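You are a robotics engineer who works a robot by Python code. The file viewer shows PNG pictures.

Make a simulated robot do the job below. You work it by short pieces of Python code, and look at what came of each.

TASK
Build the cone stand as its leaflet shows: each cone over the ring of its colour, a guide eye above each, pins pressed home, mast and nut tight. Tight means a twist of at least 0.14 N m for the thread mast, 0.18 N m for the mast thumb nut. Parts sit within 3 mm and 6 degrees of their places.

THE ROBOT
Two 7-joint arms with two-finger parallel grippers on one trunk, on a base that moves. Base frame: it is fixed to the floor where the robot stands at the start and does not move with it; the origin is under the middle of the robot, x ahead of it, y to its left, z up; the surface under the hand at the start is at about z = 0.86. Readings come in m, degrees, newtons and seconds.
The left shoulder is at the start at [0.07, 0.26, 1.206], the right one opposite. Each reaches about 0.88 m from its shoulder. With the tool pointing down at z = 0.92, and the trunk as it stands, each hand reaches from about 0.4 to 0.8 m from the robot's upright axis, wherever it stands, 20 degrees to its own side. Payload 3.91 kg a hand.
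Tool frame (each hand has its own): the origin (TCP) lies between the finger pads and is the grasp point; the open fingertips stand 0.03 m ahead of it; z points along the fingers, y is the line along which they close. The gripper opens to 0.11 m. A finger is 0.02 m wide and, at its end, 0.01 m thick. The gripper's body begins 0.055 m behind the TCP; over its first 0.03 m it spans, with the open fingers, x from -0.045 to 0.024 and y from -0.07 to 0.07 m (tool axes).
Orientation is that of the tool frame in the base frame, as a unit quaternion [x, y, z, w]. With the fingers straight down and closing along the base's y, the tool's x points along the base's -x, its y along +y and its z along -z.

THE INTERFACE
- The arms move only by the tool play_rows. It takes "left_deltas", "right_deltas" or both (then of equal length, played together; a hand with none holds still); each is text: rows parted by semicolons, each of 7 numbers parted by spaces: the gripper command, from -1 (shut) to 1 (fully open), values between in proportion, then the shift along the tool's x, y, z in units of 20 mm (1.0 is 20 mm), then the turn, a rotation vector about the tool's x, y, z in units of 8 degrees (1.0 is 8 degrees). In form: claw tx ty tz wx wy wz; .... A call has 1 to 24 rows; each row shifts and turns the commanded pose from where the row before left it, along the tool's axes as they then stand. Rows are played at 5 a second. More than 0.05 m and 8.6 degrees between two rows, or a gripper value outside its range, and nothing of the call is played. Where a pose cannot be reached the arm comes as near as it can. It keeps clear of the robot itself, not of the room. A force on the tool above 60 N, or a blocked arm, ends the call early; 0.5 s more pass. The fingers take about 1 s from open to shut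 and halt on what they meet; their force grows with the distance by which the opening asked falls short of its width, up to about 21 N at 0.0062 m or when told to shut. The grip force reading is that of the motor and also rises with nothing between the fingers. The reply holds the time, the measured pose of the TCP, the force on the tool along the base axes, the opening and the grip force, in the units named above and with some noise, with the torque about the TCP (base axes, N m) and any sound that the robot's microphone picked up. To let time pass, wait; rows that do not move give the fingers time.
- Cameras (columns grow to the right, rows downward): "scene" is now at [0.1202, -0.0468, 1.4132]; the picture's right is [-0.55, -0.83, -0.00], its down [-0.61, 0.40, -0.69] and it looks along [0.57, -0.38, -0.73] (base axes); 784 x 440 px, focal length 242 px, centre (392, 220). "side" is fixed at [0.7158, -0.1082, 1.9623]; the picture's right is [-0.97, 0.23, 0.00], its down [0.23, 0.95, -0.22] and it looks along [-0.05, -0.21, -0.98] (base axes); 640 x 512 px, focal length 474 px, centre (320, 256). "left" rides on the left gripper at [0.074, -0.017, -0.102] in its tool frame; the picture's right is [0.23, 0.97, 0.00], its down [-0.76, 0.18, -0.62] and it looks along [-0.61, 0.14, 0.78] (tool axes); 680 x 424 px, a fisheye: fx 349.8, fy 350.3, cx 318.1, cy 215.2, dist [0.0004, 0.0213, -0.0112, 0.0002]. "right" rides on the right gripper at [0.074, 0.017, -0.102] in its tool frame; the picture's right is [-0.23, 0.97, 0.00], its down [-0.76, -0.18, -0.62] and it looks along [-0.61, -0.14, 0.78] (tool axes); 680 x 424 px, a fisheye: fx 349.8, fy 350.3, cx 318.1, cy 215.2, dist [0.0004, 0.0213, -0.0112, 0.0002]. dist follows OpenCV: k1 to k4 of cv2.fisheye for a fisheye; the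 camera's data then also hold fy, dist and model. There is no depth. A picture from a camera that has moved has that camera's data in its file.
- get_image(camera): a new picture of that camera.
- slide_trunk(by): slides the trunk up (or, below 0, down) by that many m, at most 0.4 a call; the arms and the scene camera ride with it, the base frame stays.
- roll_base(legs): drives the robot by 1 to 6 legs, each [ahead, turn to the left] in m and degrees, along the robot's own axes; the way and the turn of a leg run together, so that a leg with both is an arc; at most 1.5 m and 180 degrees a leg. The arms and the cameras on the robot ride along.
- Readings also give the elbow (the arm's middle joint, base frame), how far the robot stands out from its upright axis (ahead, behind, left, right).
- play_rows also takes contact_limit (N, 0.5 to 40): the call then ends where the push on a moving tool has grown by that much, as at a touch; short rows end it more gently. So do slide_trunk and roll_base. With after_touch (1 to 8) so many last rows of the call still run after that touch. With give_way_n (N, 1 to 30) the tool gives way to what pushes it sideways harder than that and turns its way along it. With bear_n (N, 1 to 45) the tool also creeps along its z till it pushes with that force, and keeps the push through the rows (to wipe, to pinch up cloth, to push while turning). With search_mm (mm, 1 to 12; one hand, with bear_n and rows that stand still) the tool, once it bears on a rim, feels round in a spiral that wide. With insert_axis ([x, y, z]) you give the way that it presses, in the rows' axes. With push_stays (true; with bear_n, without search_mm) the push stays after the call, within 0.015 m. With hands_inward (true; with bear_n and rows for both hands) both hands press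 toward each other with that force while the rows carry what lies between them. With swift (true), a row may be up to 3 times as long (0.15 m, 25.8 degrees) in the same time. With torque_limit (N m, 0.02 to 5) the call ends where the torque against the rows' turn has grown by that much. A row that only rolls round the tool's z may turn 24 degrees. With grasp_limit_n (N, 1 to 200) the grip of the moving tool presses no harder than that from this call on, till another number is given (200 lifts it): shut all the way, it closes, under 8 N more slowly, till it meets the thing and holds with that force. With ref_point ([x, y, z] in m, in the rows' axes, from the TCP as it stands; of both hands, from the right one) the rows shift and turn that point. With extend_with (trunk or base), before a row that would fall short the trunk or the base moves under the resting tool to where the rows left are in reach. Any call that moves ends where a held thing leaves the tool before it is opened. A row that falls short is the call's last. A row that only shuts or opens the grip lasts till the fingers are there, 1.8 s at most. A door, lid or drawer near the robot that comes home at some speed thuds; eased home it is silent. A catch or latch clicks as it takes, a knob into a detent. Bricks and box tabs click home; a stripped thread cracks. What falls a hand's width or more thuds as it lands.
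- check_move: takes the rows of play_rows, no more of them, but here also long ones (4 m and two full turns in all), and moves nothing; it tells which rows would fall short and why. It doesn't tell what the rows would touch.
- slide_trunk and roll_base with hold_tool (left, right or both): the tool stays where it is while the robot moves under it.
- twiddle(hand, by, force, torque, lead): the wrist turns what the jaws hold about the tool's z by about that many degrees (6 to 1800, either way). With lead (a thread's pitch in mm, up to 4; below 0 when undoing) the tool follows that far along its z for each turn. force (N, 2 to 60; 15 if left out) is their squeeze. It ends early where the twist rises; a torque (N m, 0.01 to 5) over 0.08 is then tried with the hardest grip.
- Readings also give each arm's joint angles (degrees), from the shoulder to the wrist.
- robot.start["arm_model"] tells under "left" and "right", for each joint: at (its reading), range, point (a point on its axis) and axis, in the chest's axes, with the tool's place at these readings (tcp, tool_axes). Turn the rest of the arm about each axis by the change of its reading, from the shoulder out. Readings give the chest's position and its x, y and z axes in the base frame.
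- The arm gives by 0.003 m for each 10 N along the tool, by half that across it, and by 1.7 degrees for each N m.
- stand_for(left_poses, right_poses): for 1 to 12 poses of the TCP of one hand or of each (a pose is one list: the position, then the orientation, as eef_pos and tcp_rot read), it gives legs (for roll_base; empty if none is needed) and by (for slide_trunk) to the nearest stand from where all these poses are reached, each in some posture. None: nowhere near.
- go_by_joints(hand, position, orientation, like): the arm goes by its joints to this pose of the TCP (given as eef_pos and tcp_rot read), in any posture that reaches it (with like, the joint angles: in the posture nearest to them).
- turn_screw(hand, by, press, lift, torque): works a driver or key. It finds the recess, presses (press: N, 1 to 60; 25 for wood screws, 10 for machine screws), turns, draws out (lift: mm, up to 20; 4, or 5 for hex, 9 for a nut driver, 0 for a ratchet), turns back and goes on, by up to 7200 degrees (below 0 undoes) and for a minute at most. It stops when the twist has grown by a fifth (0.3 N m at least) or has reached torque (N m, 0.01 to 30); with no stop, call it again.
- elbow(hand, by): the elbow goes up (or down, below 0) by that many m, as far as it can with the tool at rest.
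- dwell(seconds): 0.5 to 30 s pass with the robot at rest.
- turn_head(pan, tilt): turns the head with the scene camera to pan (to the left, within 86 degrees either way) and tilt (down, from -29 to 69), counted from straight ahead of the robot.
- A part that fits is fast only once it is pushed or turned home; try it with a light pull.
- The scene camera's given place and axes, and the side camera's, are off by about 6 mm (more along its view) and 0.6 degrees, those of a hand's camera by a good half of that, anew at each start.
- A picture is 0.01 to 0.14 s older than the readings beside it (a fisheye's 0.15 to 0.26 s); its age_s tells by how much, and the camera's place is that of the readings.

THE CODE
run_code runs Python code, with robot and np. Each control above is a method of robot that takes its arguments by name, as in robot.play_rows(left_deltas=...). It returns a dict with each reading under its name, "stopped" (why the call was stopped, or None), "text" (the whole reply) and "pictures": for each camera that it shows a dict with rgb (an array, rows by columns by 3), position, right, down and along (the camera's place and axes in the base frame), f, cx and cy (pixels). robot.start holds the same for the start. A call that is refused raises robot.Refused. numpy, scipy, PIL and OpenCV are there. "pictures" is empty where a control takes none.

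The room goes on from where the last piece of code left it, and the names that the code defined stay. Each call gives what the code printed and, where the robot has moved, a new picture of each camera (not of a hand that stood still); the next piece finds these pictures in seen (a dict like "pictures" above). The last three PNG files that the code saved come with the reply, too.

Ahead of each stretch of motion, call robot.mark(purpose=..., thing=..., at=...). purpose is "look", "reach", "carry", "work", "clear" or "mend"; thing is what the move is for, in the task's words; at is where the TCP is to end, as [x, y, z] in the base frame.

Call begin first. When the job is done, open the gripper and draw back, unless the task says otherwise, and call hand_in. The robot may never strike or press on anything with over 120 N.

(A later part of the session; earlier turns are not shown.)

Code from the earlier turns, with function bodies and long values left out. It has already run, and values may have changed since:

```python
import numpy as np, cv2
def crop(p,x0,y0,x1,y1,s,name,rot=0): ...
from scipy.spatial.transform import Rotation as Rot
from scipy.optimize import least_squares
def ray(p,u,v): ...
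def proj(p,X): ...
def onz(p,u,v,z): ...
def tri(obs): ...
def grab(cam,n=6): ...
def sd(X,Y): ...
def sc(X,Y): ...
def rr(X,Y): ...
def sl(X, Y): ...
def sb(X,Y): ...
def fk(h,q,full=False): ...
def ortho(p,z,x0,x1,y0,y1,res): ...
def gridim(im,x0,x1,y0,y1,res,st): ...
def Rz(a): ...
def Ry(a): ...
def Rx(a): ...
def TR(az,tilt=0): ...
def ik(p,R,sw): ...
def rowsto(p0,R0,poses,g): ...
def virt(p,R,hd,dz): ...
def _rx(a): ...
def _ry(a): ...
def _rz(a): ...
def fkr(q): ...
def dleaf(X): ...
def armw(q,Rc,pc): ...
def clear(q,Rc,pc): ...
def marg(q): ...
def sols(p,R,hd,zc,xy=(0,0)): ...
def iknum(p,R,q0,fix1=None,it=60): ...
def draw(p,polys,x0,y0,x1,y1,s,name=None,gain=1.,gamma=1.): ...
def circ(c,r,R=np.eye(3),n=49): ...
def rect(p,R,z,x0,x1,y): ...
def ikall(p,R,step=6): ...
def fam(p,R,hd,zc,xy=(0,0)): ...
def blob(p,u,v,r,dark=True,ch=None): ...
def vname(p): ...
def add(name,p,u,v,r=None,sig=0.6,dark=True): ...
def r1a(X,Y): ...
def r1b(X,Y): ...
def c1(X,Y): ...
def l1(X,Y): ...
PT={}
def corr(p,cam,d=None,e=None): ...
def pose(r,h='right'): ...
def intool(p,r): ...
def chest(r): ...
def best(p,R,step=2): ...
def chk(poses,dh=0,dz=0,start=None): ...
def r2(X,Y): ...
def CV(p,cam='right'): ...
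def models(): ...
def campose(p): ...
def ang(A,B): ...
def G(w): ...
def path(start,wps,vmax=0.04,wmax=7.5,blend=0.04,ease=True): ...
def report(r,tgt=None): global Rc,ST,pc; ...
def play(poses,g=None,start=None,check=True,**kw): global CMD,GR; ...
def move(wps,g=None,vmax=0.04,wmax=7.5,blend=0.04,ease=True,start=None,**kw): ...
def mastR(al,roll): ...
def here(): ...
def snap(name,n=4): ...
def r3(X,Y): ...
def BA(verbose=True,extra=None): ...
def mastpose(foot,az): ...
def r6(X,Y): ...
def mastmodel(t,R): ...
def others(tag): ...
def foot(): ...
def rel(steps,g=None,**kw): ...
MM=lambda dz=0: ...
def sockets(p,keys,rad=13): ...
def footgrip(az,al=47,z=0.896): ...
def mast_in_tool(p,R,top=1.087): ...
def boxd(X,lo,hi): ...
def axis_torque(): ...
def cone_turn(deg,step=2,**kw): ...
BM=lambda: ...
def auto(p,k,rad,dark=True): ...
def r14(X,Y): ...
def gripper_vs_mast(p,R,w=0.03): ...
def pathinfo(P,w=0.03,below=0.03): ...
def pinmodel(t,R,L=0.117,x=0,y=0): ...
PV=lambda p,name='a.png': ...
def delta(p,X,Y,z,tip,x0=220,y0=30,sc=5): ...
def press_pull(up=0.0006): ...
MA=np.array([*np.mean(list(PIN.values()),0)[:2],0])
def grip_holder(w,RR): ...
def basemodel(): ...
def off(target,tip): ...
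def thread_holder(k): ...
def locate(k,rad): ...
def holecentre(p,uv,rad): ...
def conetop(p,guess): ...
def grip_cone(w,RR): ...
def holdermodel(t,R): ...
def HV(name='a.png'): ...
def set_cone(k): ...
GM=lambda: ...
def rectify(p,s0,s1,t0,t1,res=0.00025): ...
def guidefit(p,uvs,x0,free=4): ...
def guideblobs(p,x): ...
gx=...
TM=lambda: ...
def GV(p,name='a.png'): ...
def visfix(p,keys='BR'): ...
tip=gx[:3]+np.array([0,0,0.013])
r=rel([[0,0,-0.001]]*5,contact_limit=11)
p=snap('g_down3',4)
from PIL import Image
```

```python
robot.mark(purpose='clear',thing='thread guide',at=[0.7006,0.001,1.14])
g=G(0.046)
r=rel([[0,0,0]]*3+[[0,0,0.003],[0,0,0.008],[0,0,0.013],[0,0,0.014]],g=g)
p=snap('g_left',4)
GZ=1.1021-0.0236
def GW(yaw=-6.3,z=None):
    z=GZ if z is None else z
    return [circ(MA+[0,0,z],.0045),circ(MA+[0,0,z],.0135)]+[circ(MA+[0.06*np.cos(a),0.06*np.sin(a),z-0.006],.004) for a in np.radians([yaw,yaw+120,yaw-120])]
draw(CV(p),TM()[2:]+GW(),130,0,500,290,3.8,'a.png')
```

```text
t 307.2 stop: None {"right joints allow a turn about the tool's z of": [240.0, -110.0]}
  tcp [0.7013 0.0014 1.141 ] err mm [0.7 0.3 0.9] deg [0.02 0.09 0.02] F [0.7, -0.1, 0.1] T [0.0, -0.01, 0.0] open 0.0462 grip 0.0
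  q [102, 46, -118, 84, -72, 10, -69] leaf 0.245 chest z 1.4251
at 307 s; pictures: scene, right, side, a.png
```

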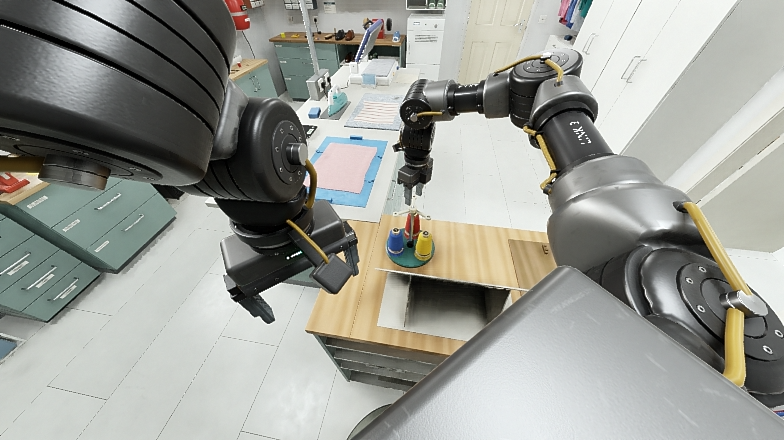

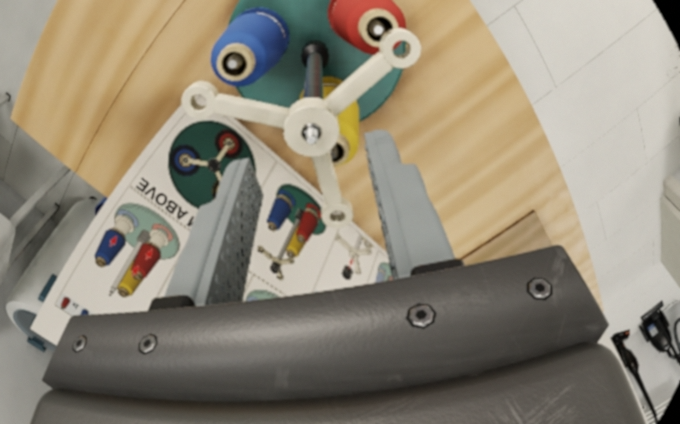

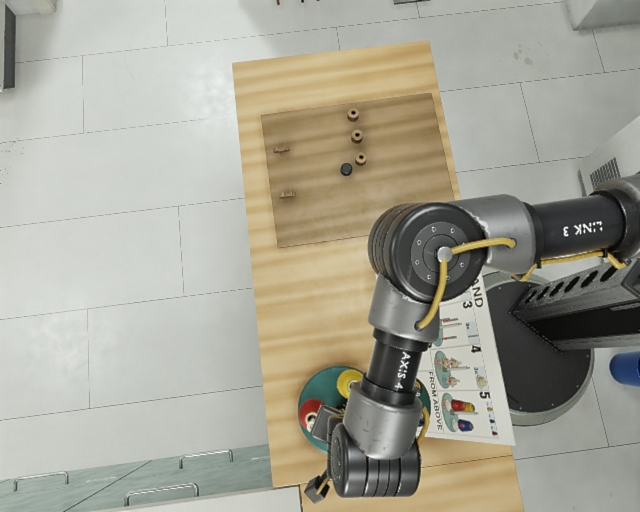

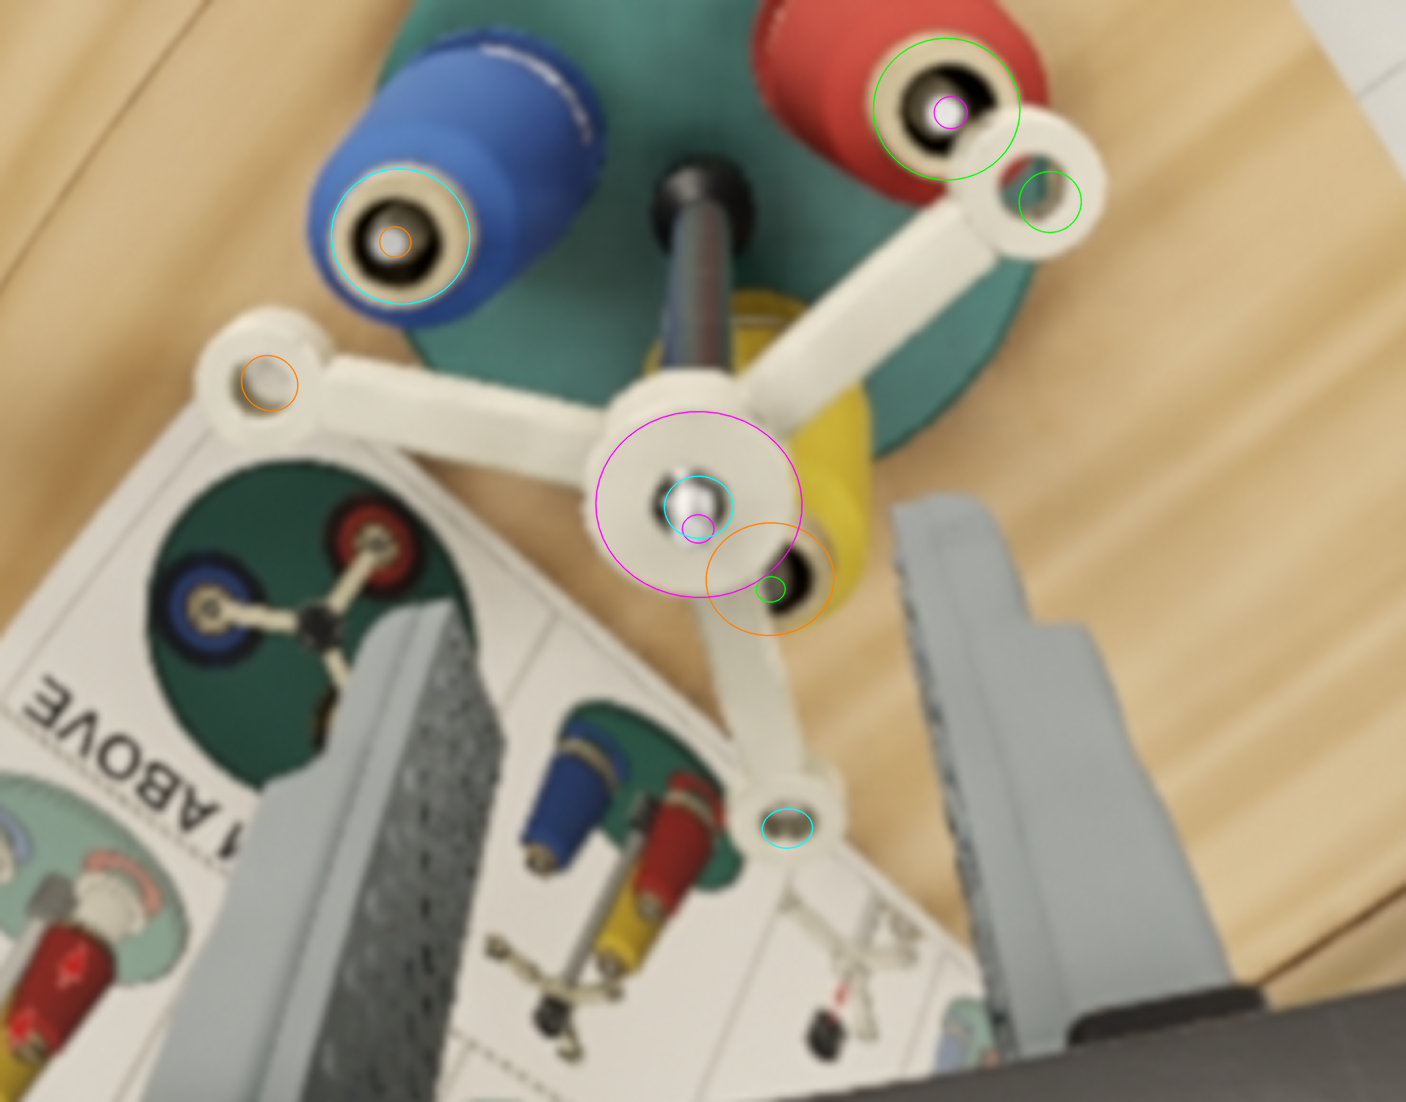

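```python
p=snap('g_left2',10)
im=Image.fromarray(np.clip(p['rgb'],0,255).astype(np.uint8))
W=Image.new('RGB',(1280,1280))
C=[(312,133),(401,49),(199,101),(337,217)]
for i,(u,v) in enumerate(C):
    W.paste(im.crop((u-32,v-32,u+32,v+32)).resize((640,640),Image.BICUBIC),((i%2)*640,(i//2)*640))
W.save('b.png')
s=grab('scene',10)
Image.fromarray(np.clip(s['rgb'],0,255).astype(np.uint8)).crop((372,185,452,275)).resize((960,1080),Image.BICUBIC).save('c.png')
```

```text
at 307 s; pictures: b.png, c.png
```

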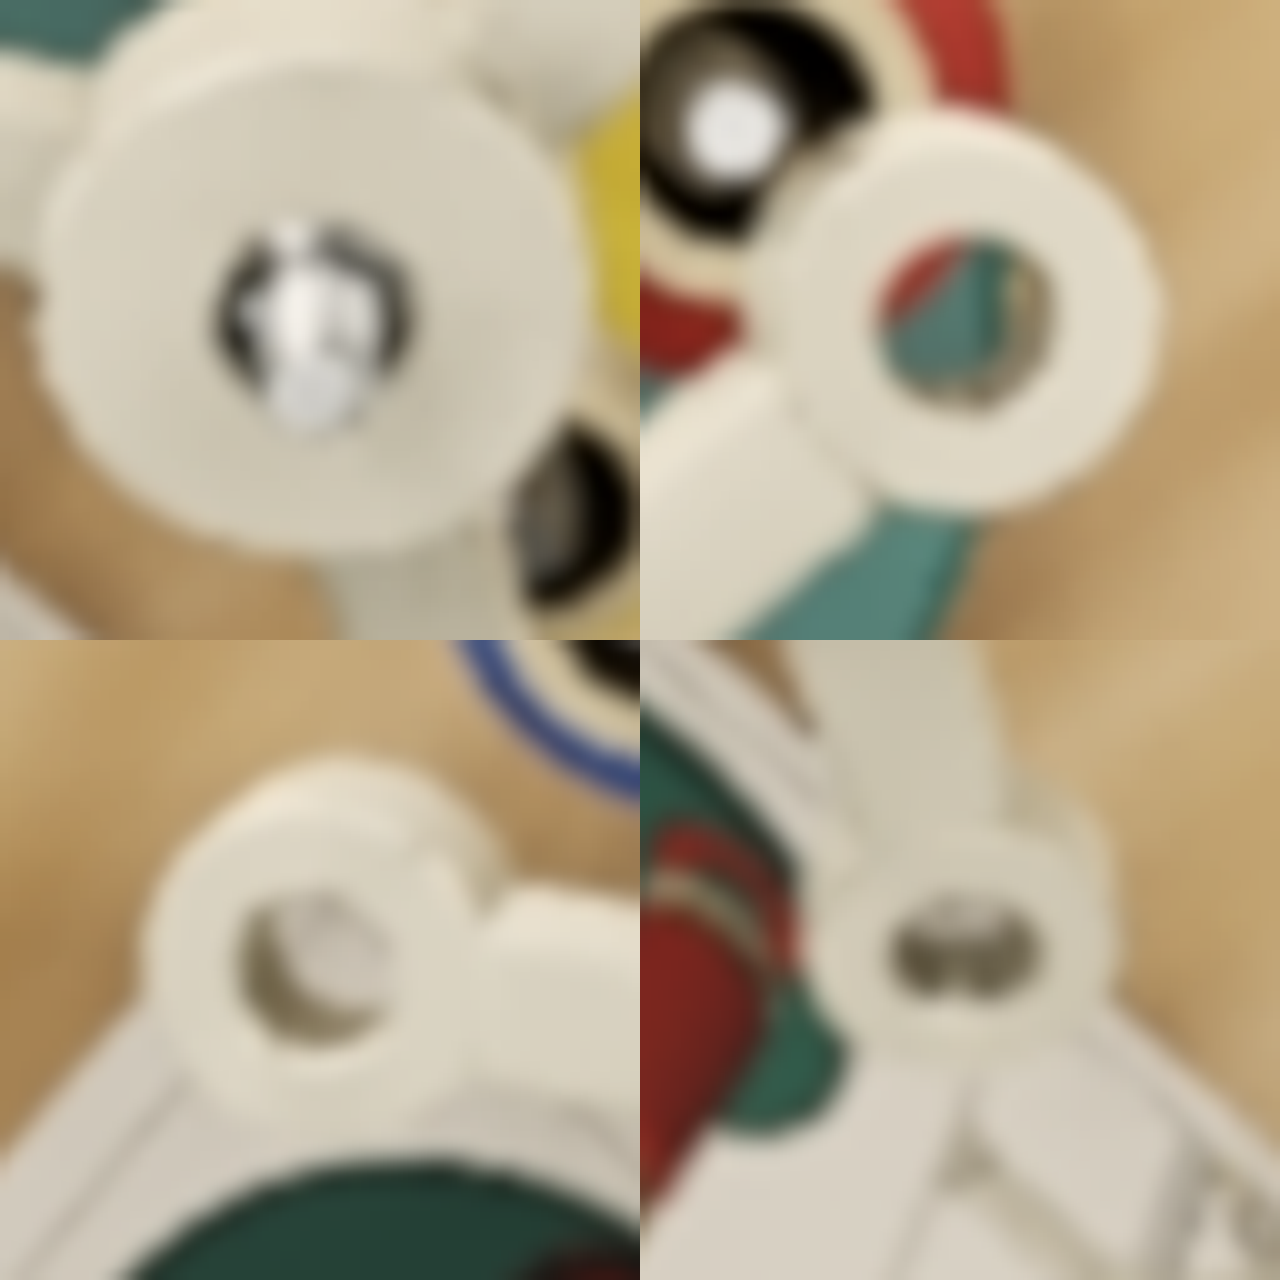

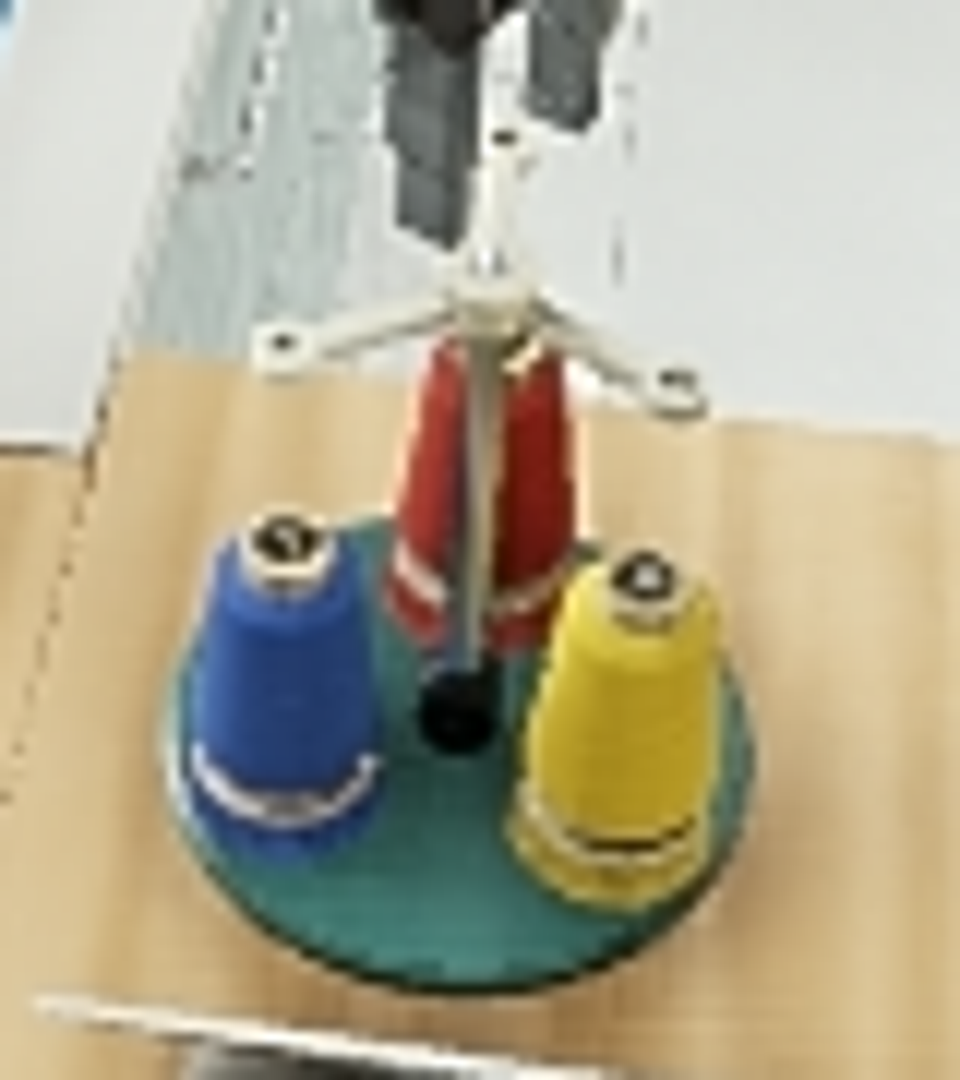

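```python
def gworld(p,uvs,free=6):
    q=CV(p)
    def pts(x):
        R=Rot.from_rotvec([x[4],x[5],0]).as_matrix()@_rz(x[3])
        E=[[0,0,0]]+[[0.06*np.cos(a),0.06*np.sin(a),-0.006] for a in np.radians([0,120,-120])]
        return np.array(E)@R.T+x[:3]
    x0=np.r_[MA[:2],GZ,np.radians(-6.3),0,0]
    ok=[i for i,u in enumerate(uvs) if u is not None]
    full=lambda y:np.r_[y,x0[len(y):]]
    s=least_squares(lambda y:(proj(q,pts(full(y)))[ok]-np.array([uvs[i] for i in ok])).ravel(),x0[:free],x_scale=1e-3)
    x=full(s.x); print('guide',np.round(x[:3],4),'yaw,tx,ty',np.round(np.degrees(x[3:]),2),'res',np.round(s.fun,1)); return x
uv=[(311.5,132.6),(401.8,49.3),(198.7,102.0),(337.5,215.8)]
gworld(p,uv,4); gworld(p,uv,6); visfix(p)
```

```text
guide [0.7004 0.0012 1.0776] yaw,tx,ty [-4.93  0.    0.  ] res [-0.  -0.6 -0.   0.2  0.   0.2  0.   0.3]
guide [0.7003 0.0012 1.0778] yaw,tx,ty [-4.84  0.01 -0.58] res [-0.2 -0.5  0.1  0.2 -0.   0.2  0.1  0.1]
  pins seen off mm [[-0.6, 0.8, 0.0], [-1.0, 0.8, 0.0]]
at 307 s; pictures: none, as the robot has not moved
```

```python
N=np.array(PT['nut']); print(N)
Rn=TR(22)
tgt=np.array([N[0],N[1],0.945])
wps=[(np.array([0.685,-0.14,1.135]),TR(46)),(np.array([0.63,-0.40,1.05]),TR(32)),(tgt+[0.004,0.008,0.035],Rn),(tgt,Rn)]
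P=path(here(),wps,0.04,7.5,0.05,True); print(len(P))
print(pathinfo(P,0.046,0.03)); print(chk(P))
```

```text
[ 0.5535 -0.5425  0.8831]
17
rows 17 leaflet 0.140 mast 0.023
(np.float64(0.14039764131757632), np.float64(0.022853941116770166))
every row is in reach
at 307 s; pictures: scene, side
```

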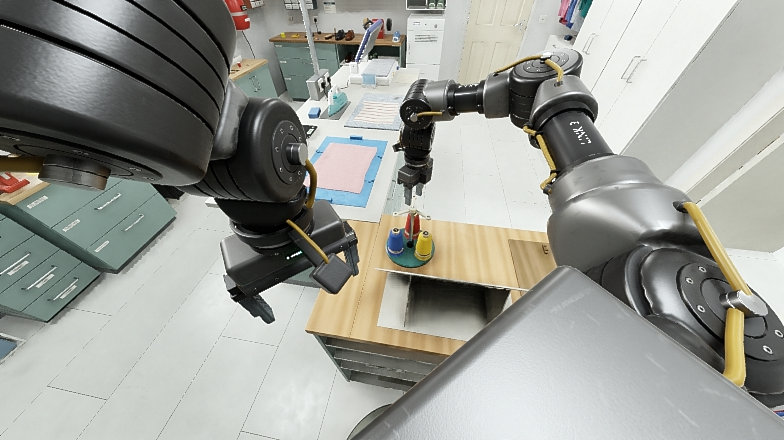

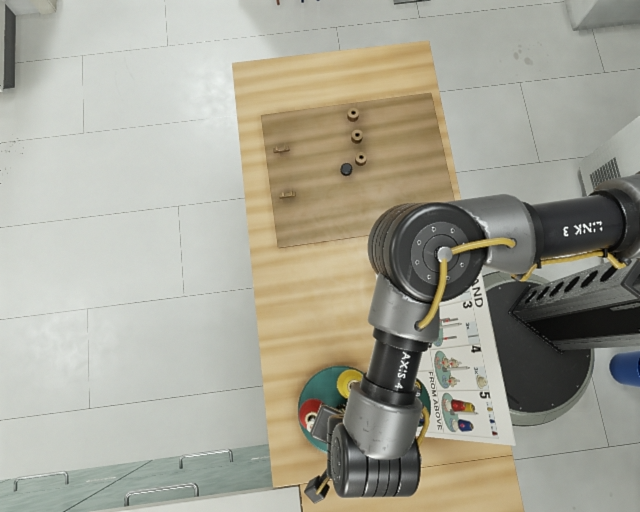

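```python
robot.mark(purpose='reach',thing='mast thumb nut',at=[float(N[0]),float(N[1]),0.902])
tgt=np.array([N[0],N[1],0.930])
wps=[(np.array([0.685,-0.14,1.135]),TR(46)),(np.array([0.63,-0.40,1.05]),TR(32)),(tgt+[0.004,0.008,0.04],Rn),(tgt,Rn)]
r=move(wps,G(0.046),0.04,7.5,0.05)
p=snap('nut_above',6)
draw(CV(p),[circ(N,.015),circ([N[0],N[1],0.868],.015),N],220,30,420,230,6,'a.png',gain=1.3,gamma=0.6)
```

```text
t 311.3 stop: None {"right joints allow a turn about the tool's z of": [250.0, -90.0]}
  tcp [ 0.5537 -0.5451  0.9297] err mm [ 0.2 -2.7 -0.3] deg [0.02 0.31 0.21] F [-0.5, 0.1, -0.3] T [0.0, -0.03, 0.0] open 0.0462 grip 0.1
  q [68, 91, -144, 72, -15, 18, -81] leaf 0.219 chest z 1.4255
at 311 s; pictures: scene, right, side, a.png
```

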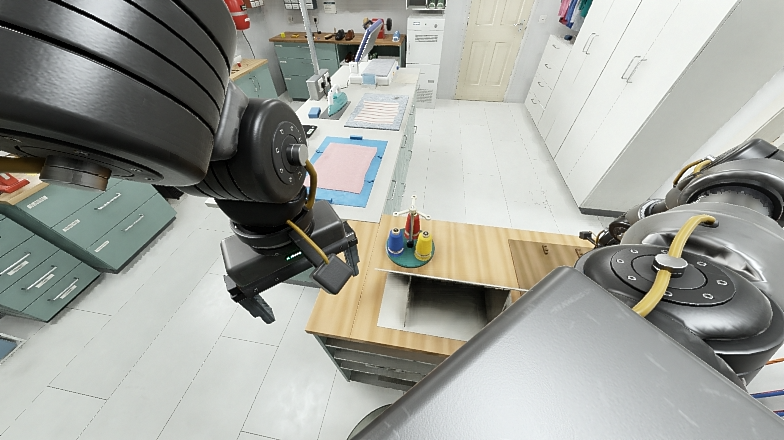

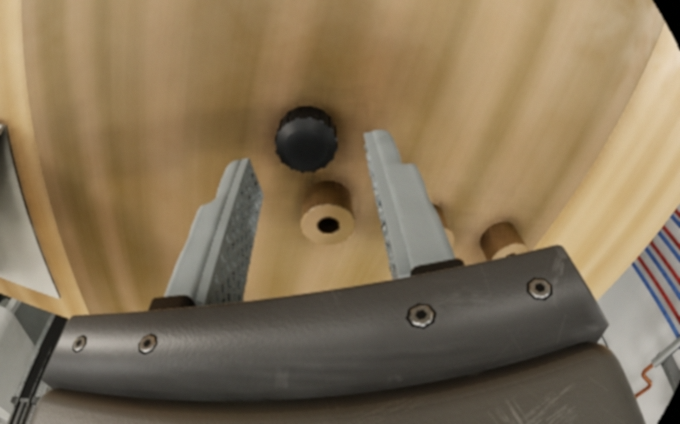

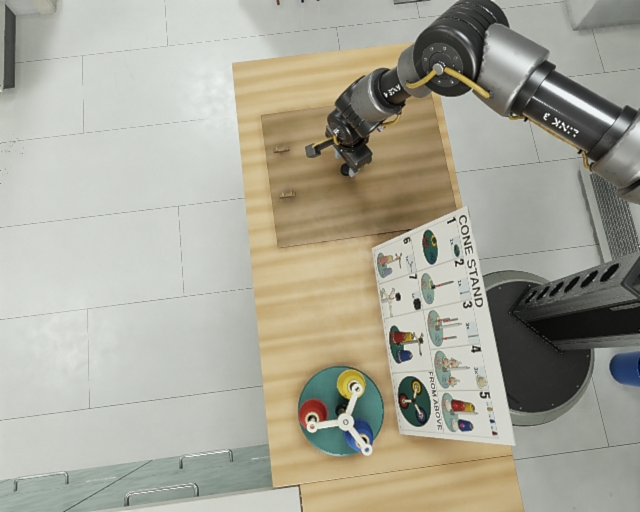

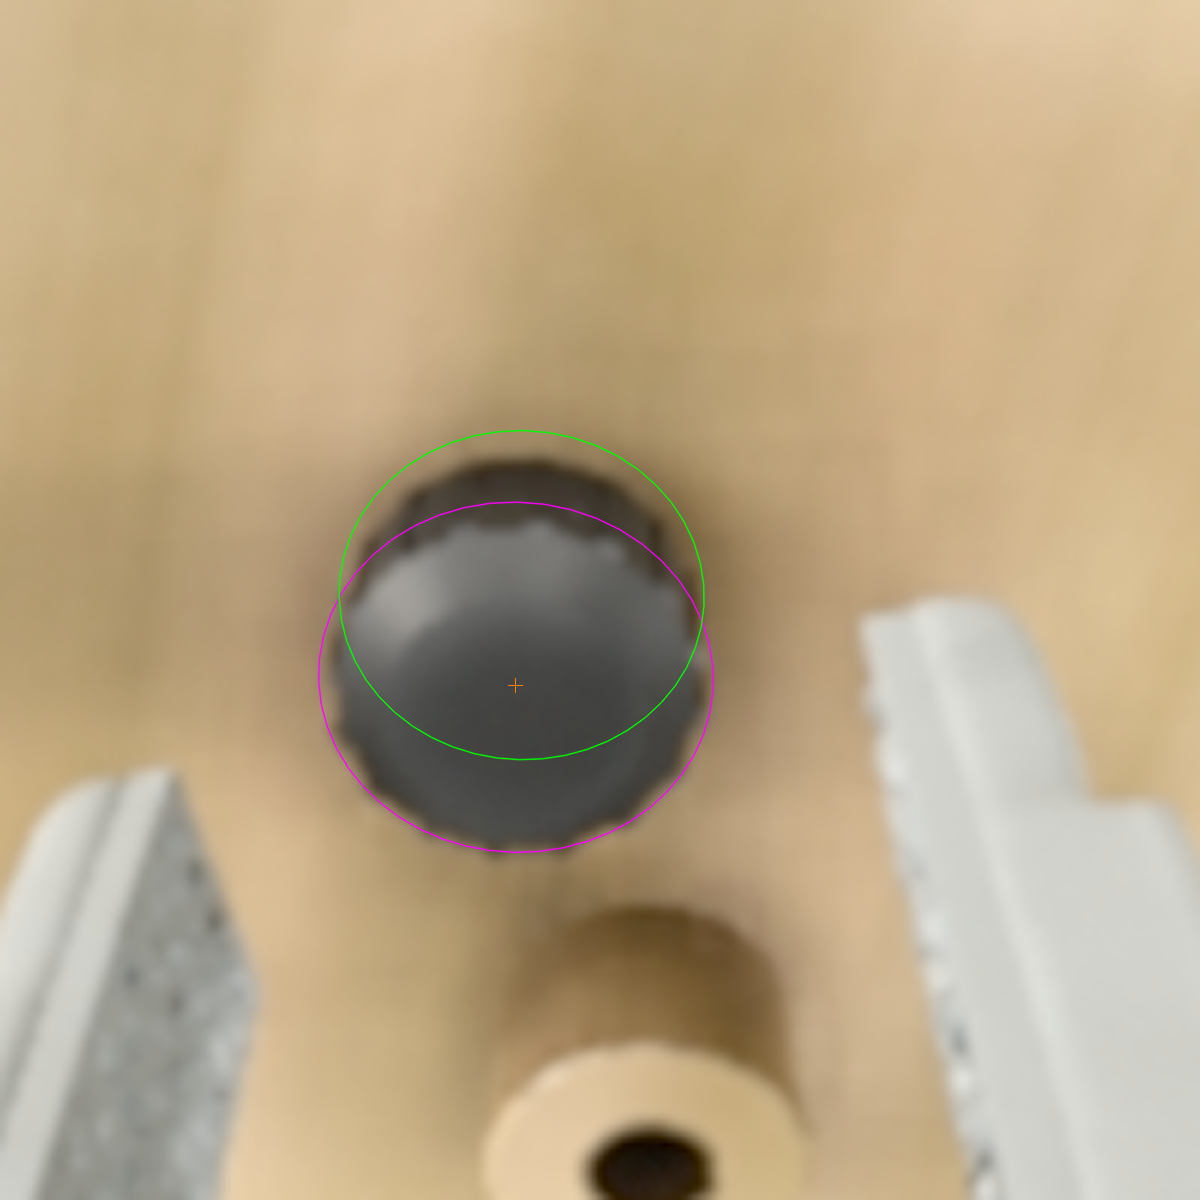

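```python
from scipy import ndimage as ndi
from scipy.spatial import ConvexHull
def outline(p,u,v,R=45,th=None):
    a=p['rgb'].astype(float).mean(2); 
    pts=[]
    for t in np.radians(np.arange(0,360,4)):
        s=np.arange(10,R,0.1); xs=u+s*np.cos(t); ys=v+s*np.sin(t)
        val=ndi.map_coordinates(p['rgb'][...,0].astype(float)-0.5*p['rgb'][...,2].astype(float),[ys-0.5,xs-0.5],order=1)
        g=np.gradient(ndi.gaussian_filter1d(val,5)); i=g.argmax(); pts.append((xs[i],ys[i]))
    return np.array(pts)
O=outline(p,306.5,140)
q=CV(p)
def sd(H,pts):
    h=ConvexHull(H); return (pts@h.equations[:,:2].T+h.equations[:,2]).max(1)
edge=np.array([(220+520/6,30+523/6),(220+430/6,30+540/6),(220+620/6,30+545/6)])
for z0 in (0.866,0.868,0.870,0.872):
    def res(x):
        A=proj(q,circ([x[0],x[1],z0],x[2])); B=proj(q,circ([x[0],x[1],x[3]],x[2]))
        return np.r_[sd(np.r_[A,B],O),sd(B,edge)]
    s=least_squares(res,[N[0],N[1],0.014,0.881],x_scale=1e-3,loss='soft_l1'); print(z0,s.x.round(4),np.std(s.fun).round(2),s.fun[-3:].round(1))
sd_=grab('side',10)
im=Image.fromarray(np.clip(sd_['rgb'],0,255).astype(np.uint8))
im.crop((370,250,450,400)).rotate(90,expand=True).resize((1500,800),Image.BICUBIC).save('b.png')
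im.crop((290,360,390,460)).resize((1000,1000),Image.BICUBIC).save('c.png')
SIDE_G=sd_
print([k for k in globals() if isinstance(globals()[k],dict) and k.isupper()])
```

```text
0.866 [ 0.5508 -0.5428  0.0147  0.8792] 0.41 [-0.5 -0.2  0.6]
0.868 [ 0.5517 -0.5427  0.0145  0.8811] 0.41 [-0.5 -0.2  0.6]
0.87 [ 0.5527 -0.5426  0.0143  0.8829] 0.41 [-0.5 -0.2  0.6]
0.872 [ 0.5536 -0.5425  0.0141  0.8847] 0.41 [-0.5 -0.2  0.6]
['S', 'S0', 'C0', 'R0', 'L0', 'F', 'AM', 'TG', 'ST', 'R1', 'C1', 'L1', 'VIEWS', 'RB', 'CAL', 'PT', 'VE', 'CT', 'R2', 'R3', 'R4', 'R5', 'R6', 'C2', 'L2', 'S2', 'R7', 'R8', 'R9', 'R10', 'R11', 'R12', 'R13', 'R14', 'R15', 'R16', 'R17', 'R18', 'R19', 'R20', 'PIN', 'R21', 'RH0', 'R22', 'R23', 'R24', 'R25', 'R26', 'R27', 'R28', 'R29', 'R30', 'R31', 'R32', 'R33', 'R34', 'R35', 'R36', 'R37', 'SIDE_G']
at 311 s; pictures: b.png, c.png
```

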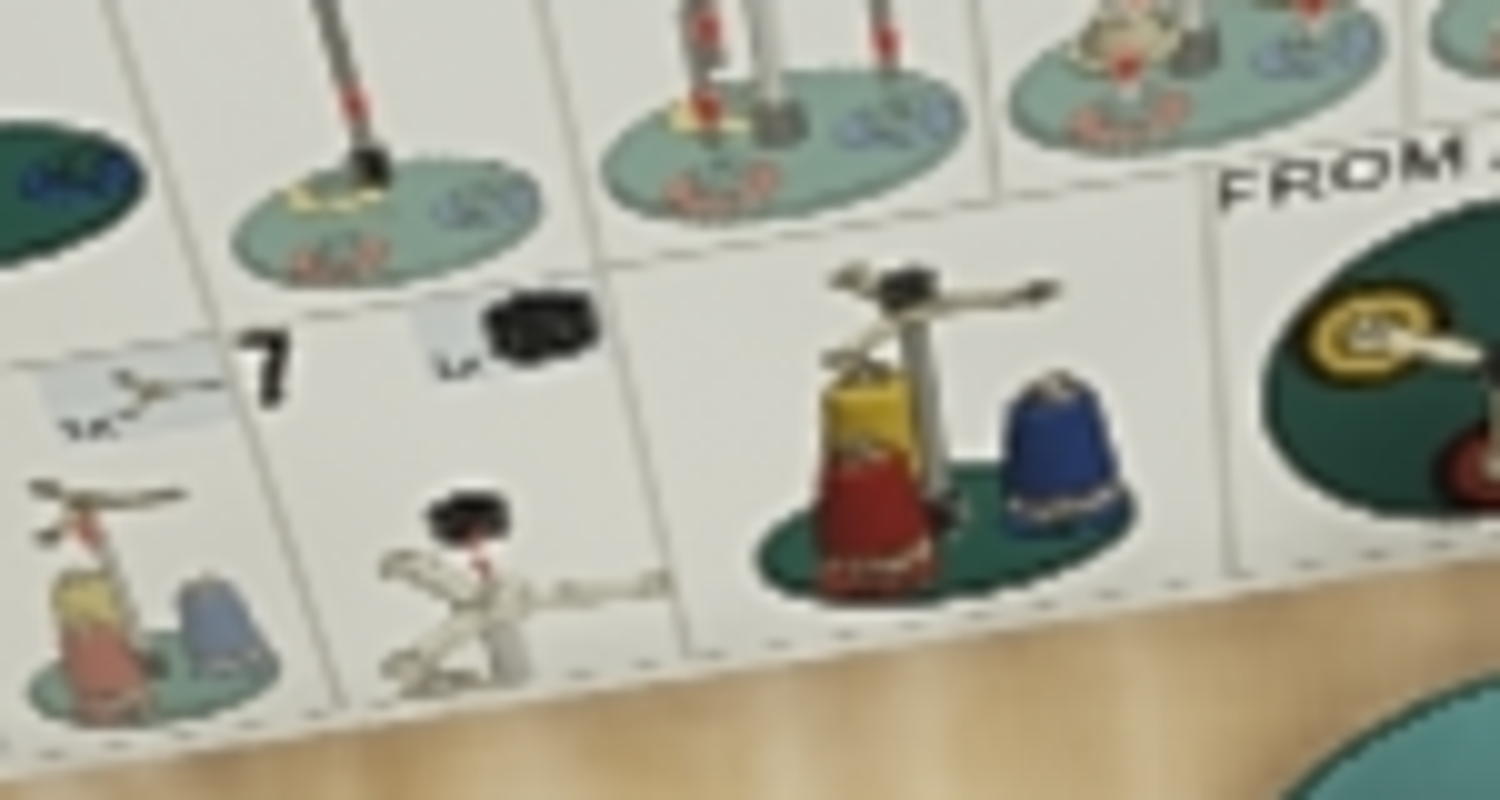

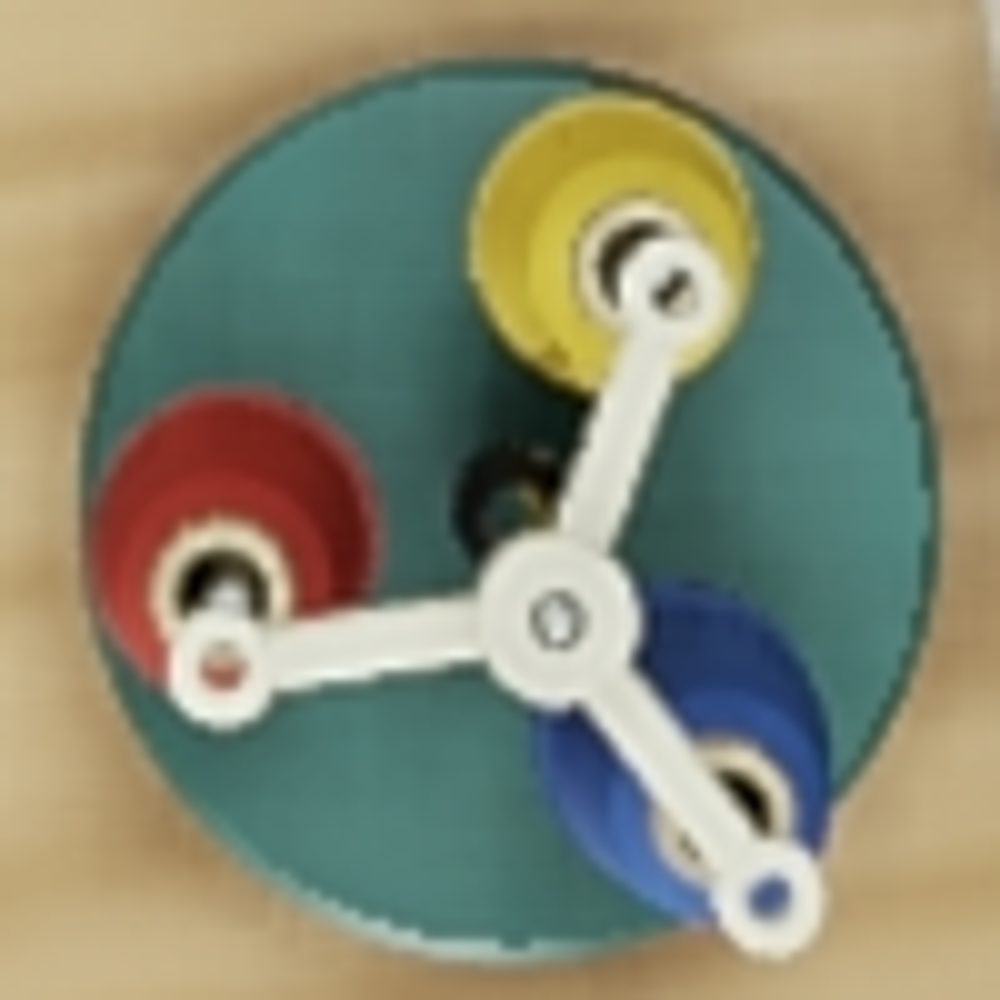

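```python
NC=np.array([0.5520,-0.5427,0.881])
t,R=here(); d=NC-t
r=rel([[d[0]*0.5,d[1]*0.5,-0.006],[d[0]*0.4,d[1]*0.4,-0.009],[0,0,-0.008],[0,0,-0.0045],[0,0,-0.002]],contact_limit=6)
p=snap('nut_at',6)
draw(CV(p),[circ(NC,.0145),circ([NC[0],NC[1],0.868],.0145),NC, circ([*here()[0][:2],0.881],.001)],220,60,420,260,6,'a.png',gain=1.3,gamma=0.6)
O2=outline(p,*proj(CV(p),[NC[0],NC[1],0.8745]),R=50)
q2=CV(p)
def res(x):
    o=[]
    for qq,OO in ((q,O),(q2,O2)):
        A=proj(qq,circ([x[0],x[1],x[4]],x[2])); B=proj(qq,circ([x[0],x[1],x[3]],x[2])); o.append(sd(np.r_[A,B],OO))
    return np.concatenate(o)
s=least_squares(res,[N[0],N[1],0.014,0.881,0.868],x_scale=1e-3,loss='soft_l1'); print(s.x.round(4),np.std(s.fun).round(2))
def res1(x):
    A=proj(q2,circ([x[0],x[1],0.868],x[2])); B=proj(q2,circ([x[0],x[1],x[3]],x[2])); return sd(np.r_[A,B],O2)
s1=least_squares(res1,[N[0],N[1],0.014,0.881],x_scale=1e-3,loss='soft_l1'); print(s1.x.round(4),np.std(s1.fun).round(2))
t,R=here(); print('in tool',np.round(R.T@(np.array([s1.x[0],s1.x[1],0.868])-t)*1e3,1),np.round(R.T@(np.array([s.x[0],s.x[1],s.x[4]])-t)*1e3,1))
```

```text
t 313.0 stop: None {"right joints allow a turn about the tool's z of": [250.0, -100.0]}
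  tcp [ 0.552  -0.5432  0.9015] err mm [-0.1 -0.2  1.3] deg [-0.12  0.02 -0.09] F [0.2, 0.8, 0.0] T [-0.01, 0.01, 0.04] open 0.0462 grip 0.1
  q [50, 85, -136, 68, -4, 19, -73] leaf 0.213 chest z 1.425
[ 0.551  -0.543   0.0147  0.8797  0.8655] 1.97
[ 0.5526 -0.5432  0.0146  0.8819] 2.59
in tool [ 0.7  0.2 33.5] [-0.7 -0.5 36.1]
at 313 s; pictures: scene, right, side, a.png
```

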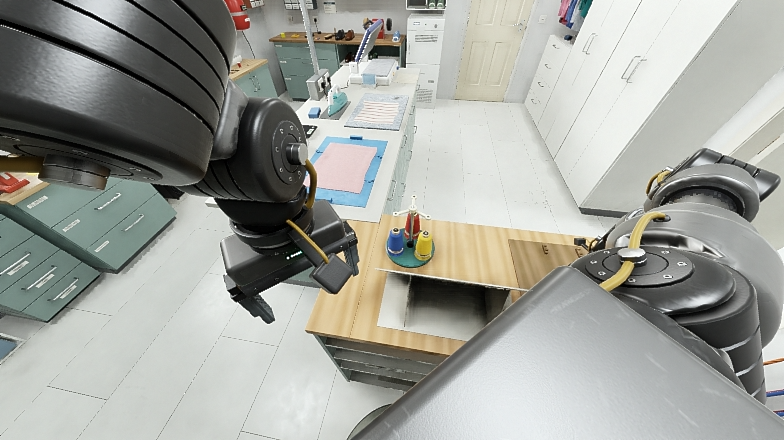

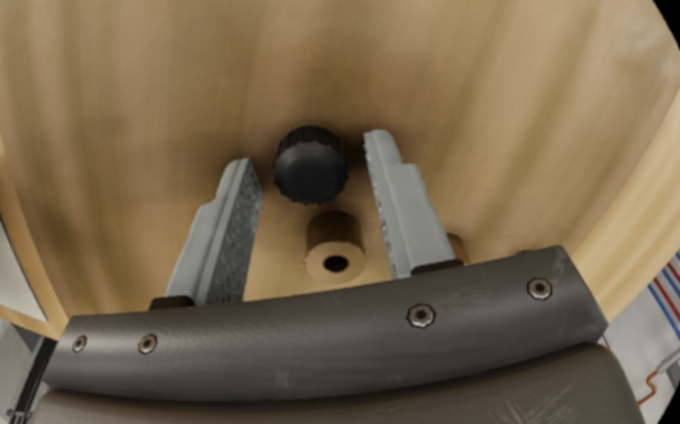

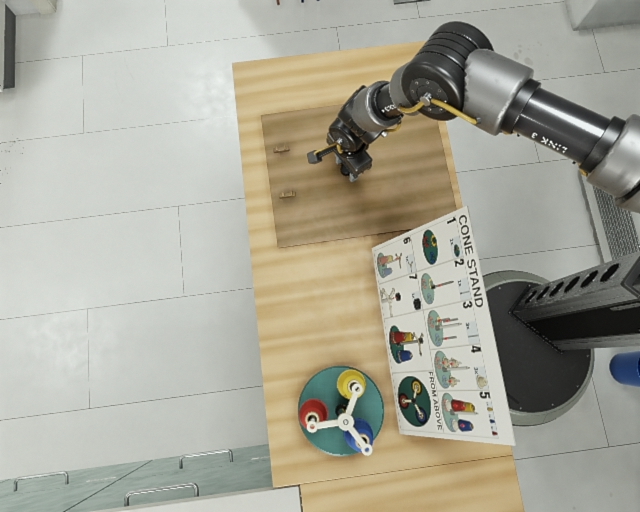

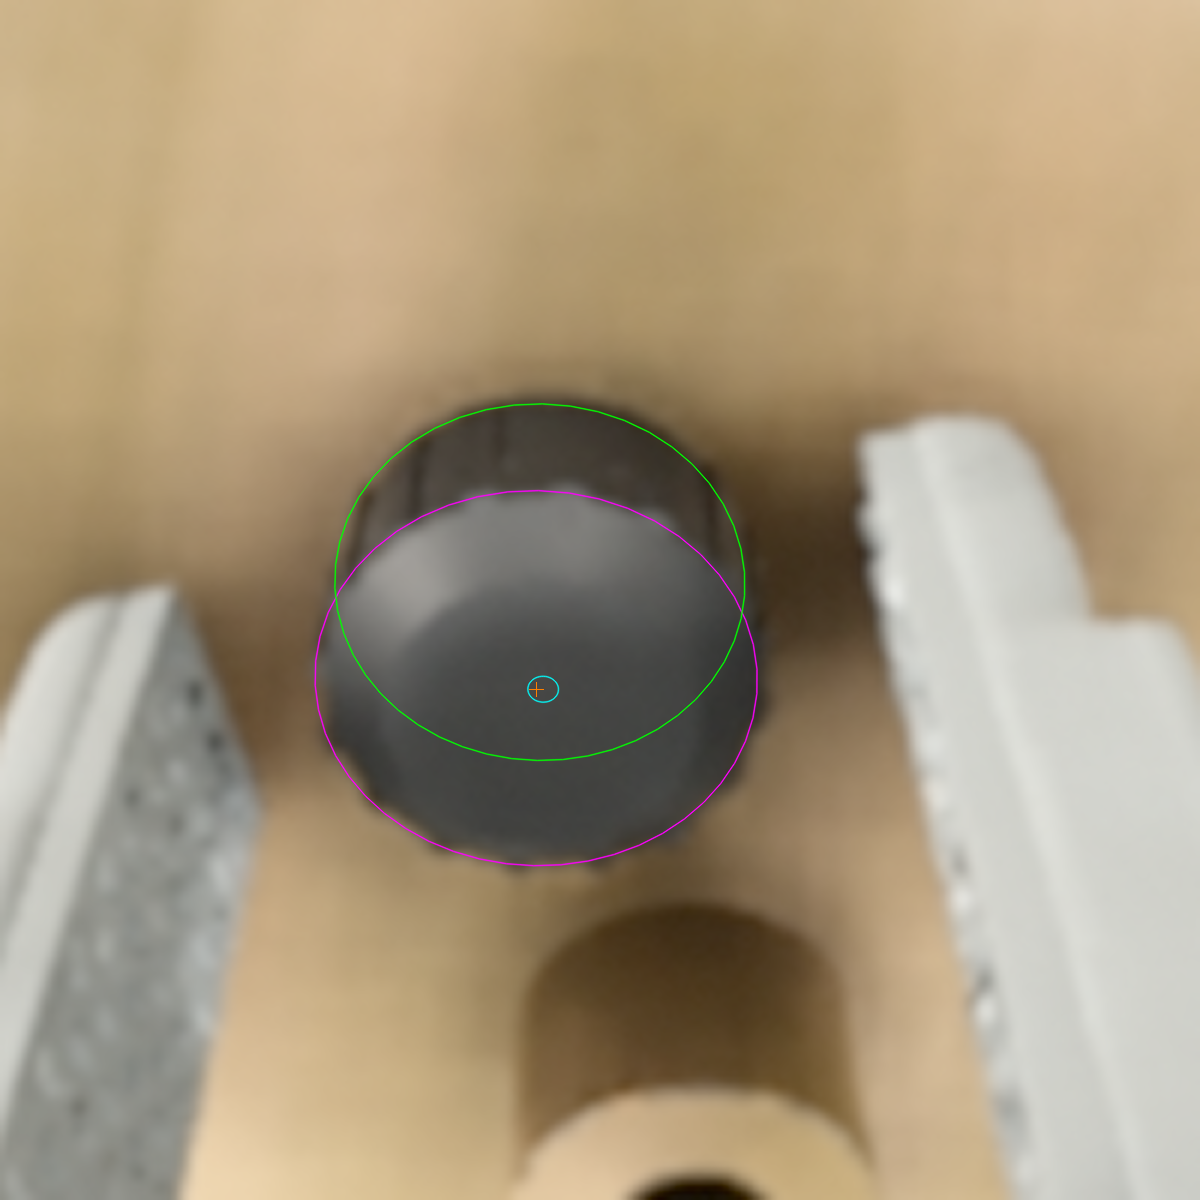

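```python
r=rel([[0,0,-0.0015],[0,0,0],[0,0,0]],g=[G(0.046),-1,-1])
if r['right_grip_force']<15: r=rel([[0,0,0]]*2,g=-1)
zg=here()[0][2]
p=snap('nut_held0',4)
draw(CV(p),[circ([*here()[0][:2],0.881],.0145),circ([*here()[0][:2],0.868],.0145)],220,60,420,260,6,'a.png',gain=1.3,gamma=0.6)
print(zg)
```

```text
t 314.0 stop: None {'left_mean force': [-0.11, -0.11, 0.17], 'right_mean force': [0.14, -0.04, 0.76], "right joints allow a turn about the tool's z of": [250.0, -100.0]}
  tcp [ 0.5517 -0.542   0.9002] err mm [-0.4  1.1  0.1] deg [-0.02 -0.02  0.08] F [-0.1, -0.8, 0.5] T [0.03, -0.02, 0.01] open 0.0269 grip 20.5
  q [49, 85, -136, 67, -4, 19, -73] leaf 0.213 chest z 1.425
0.9001559575904738
at 314 s; pictures: scene, right, side, a.png
```

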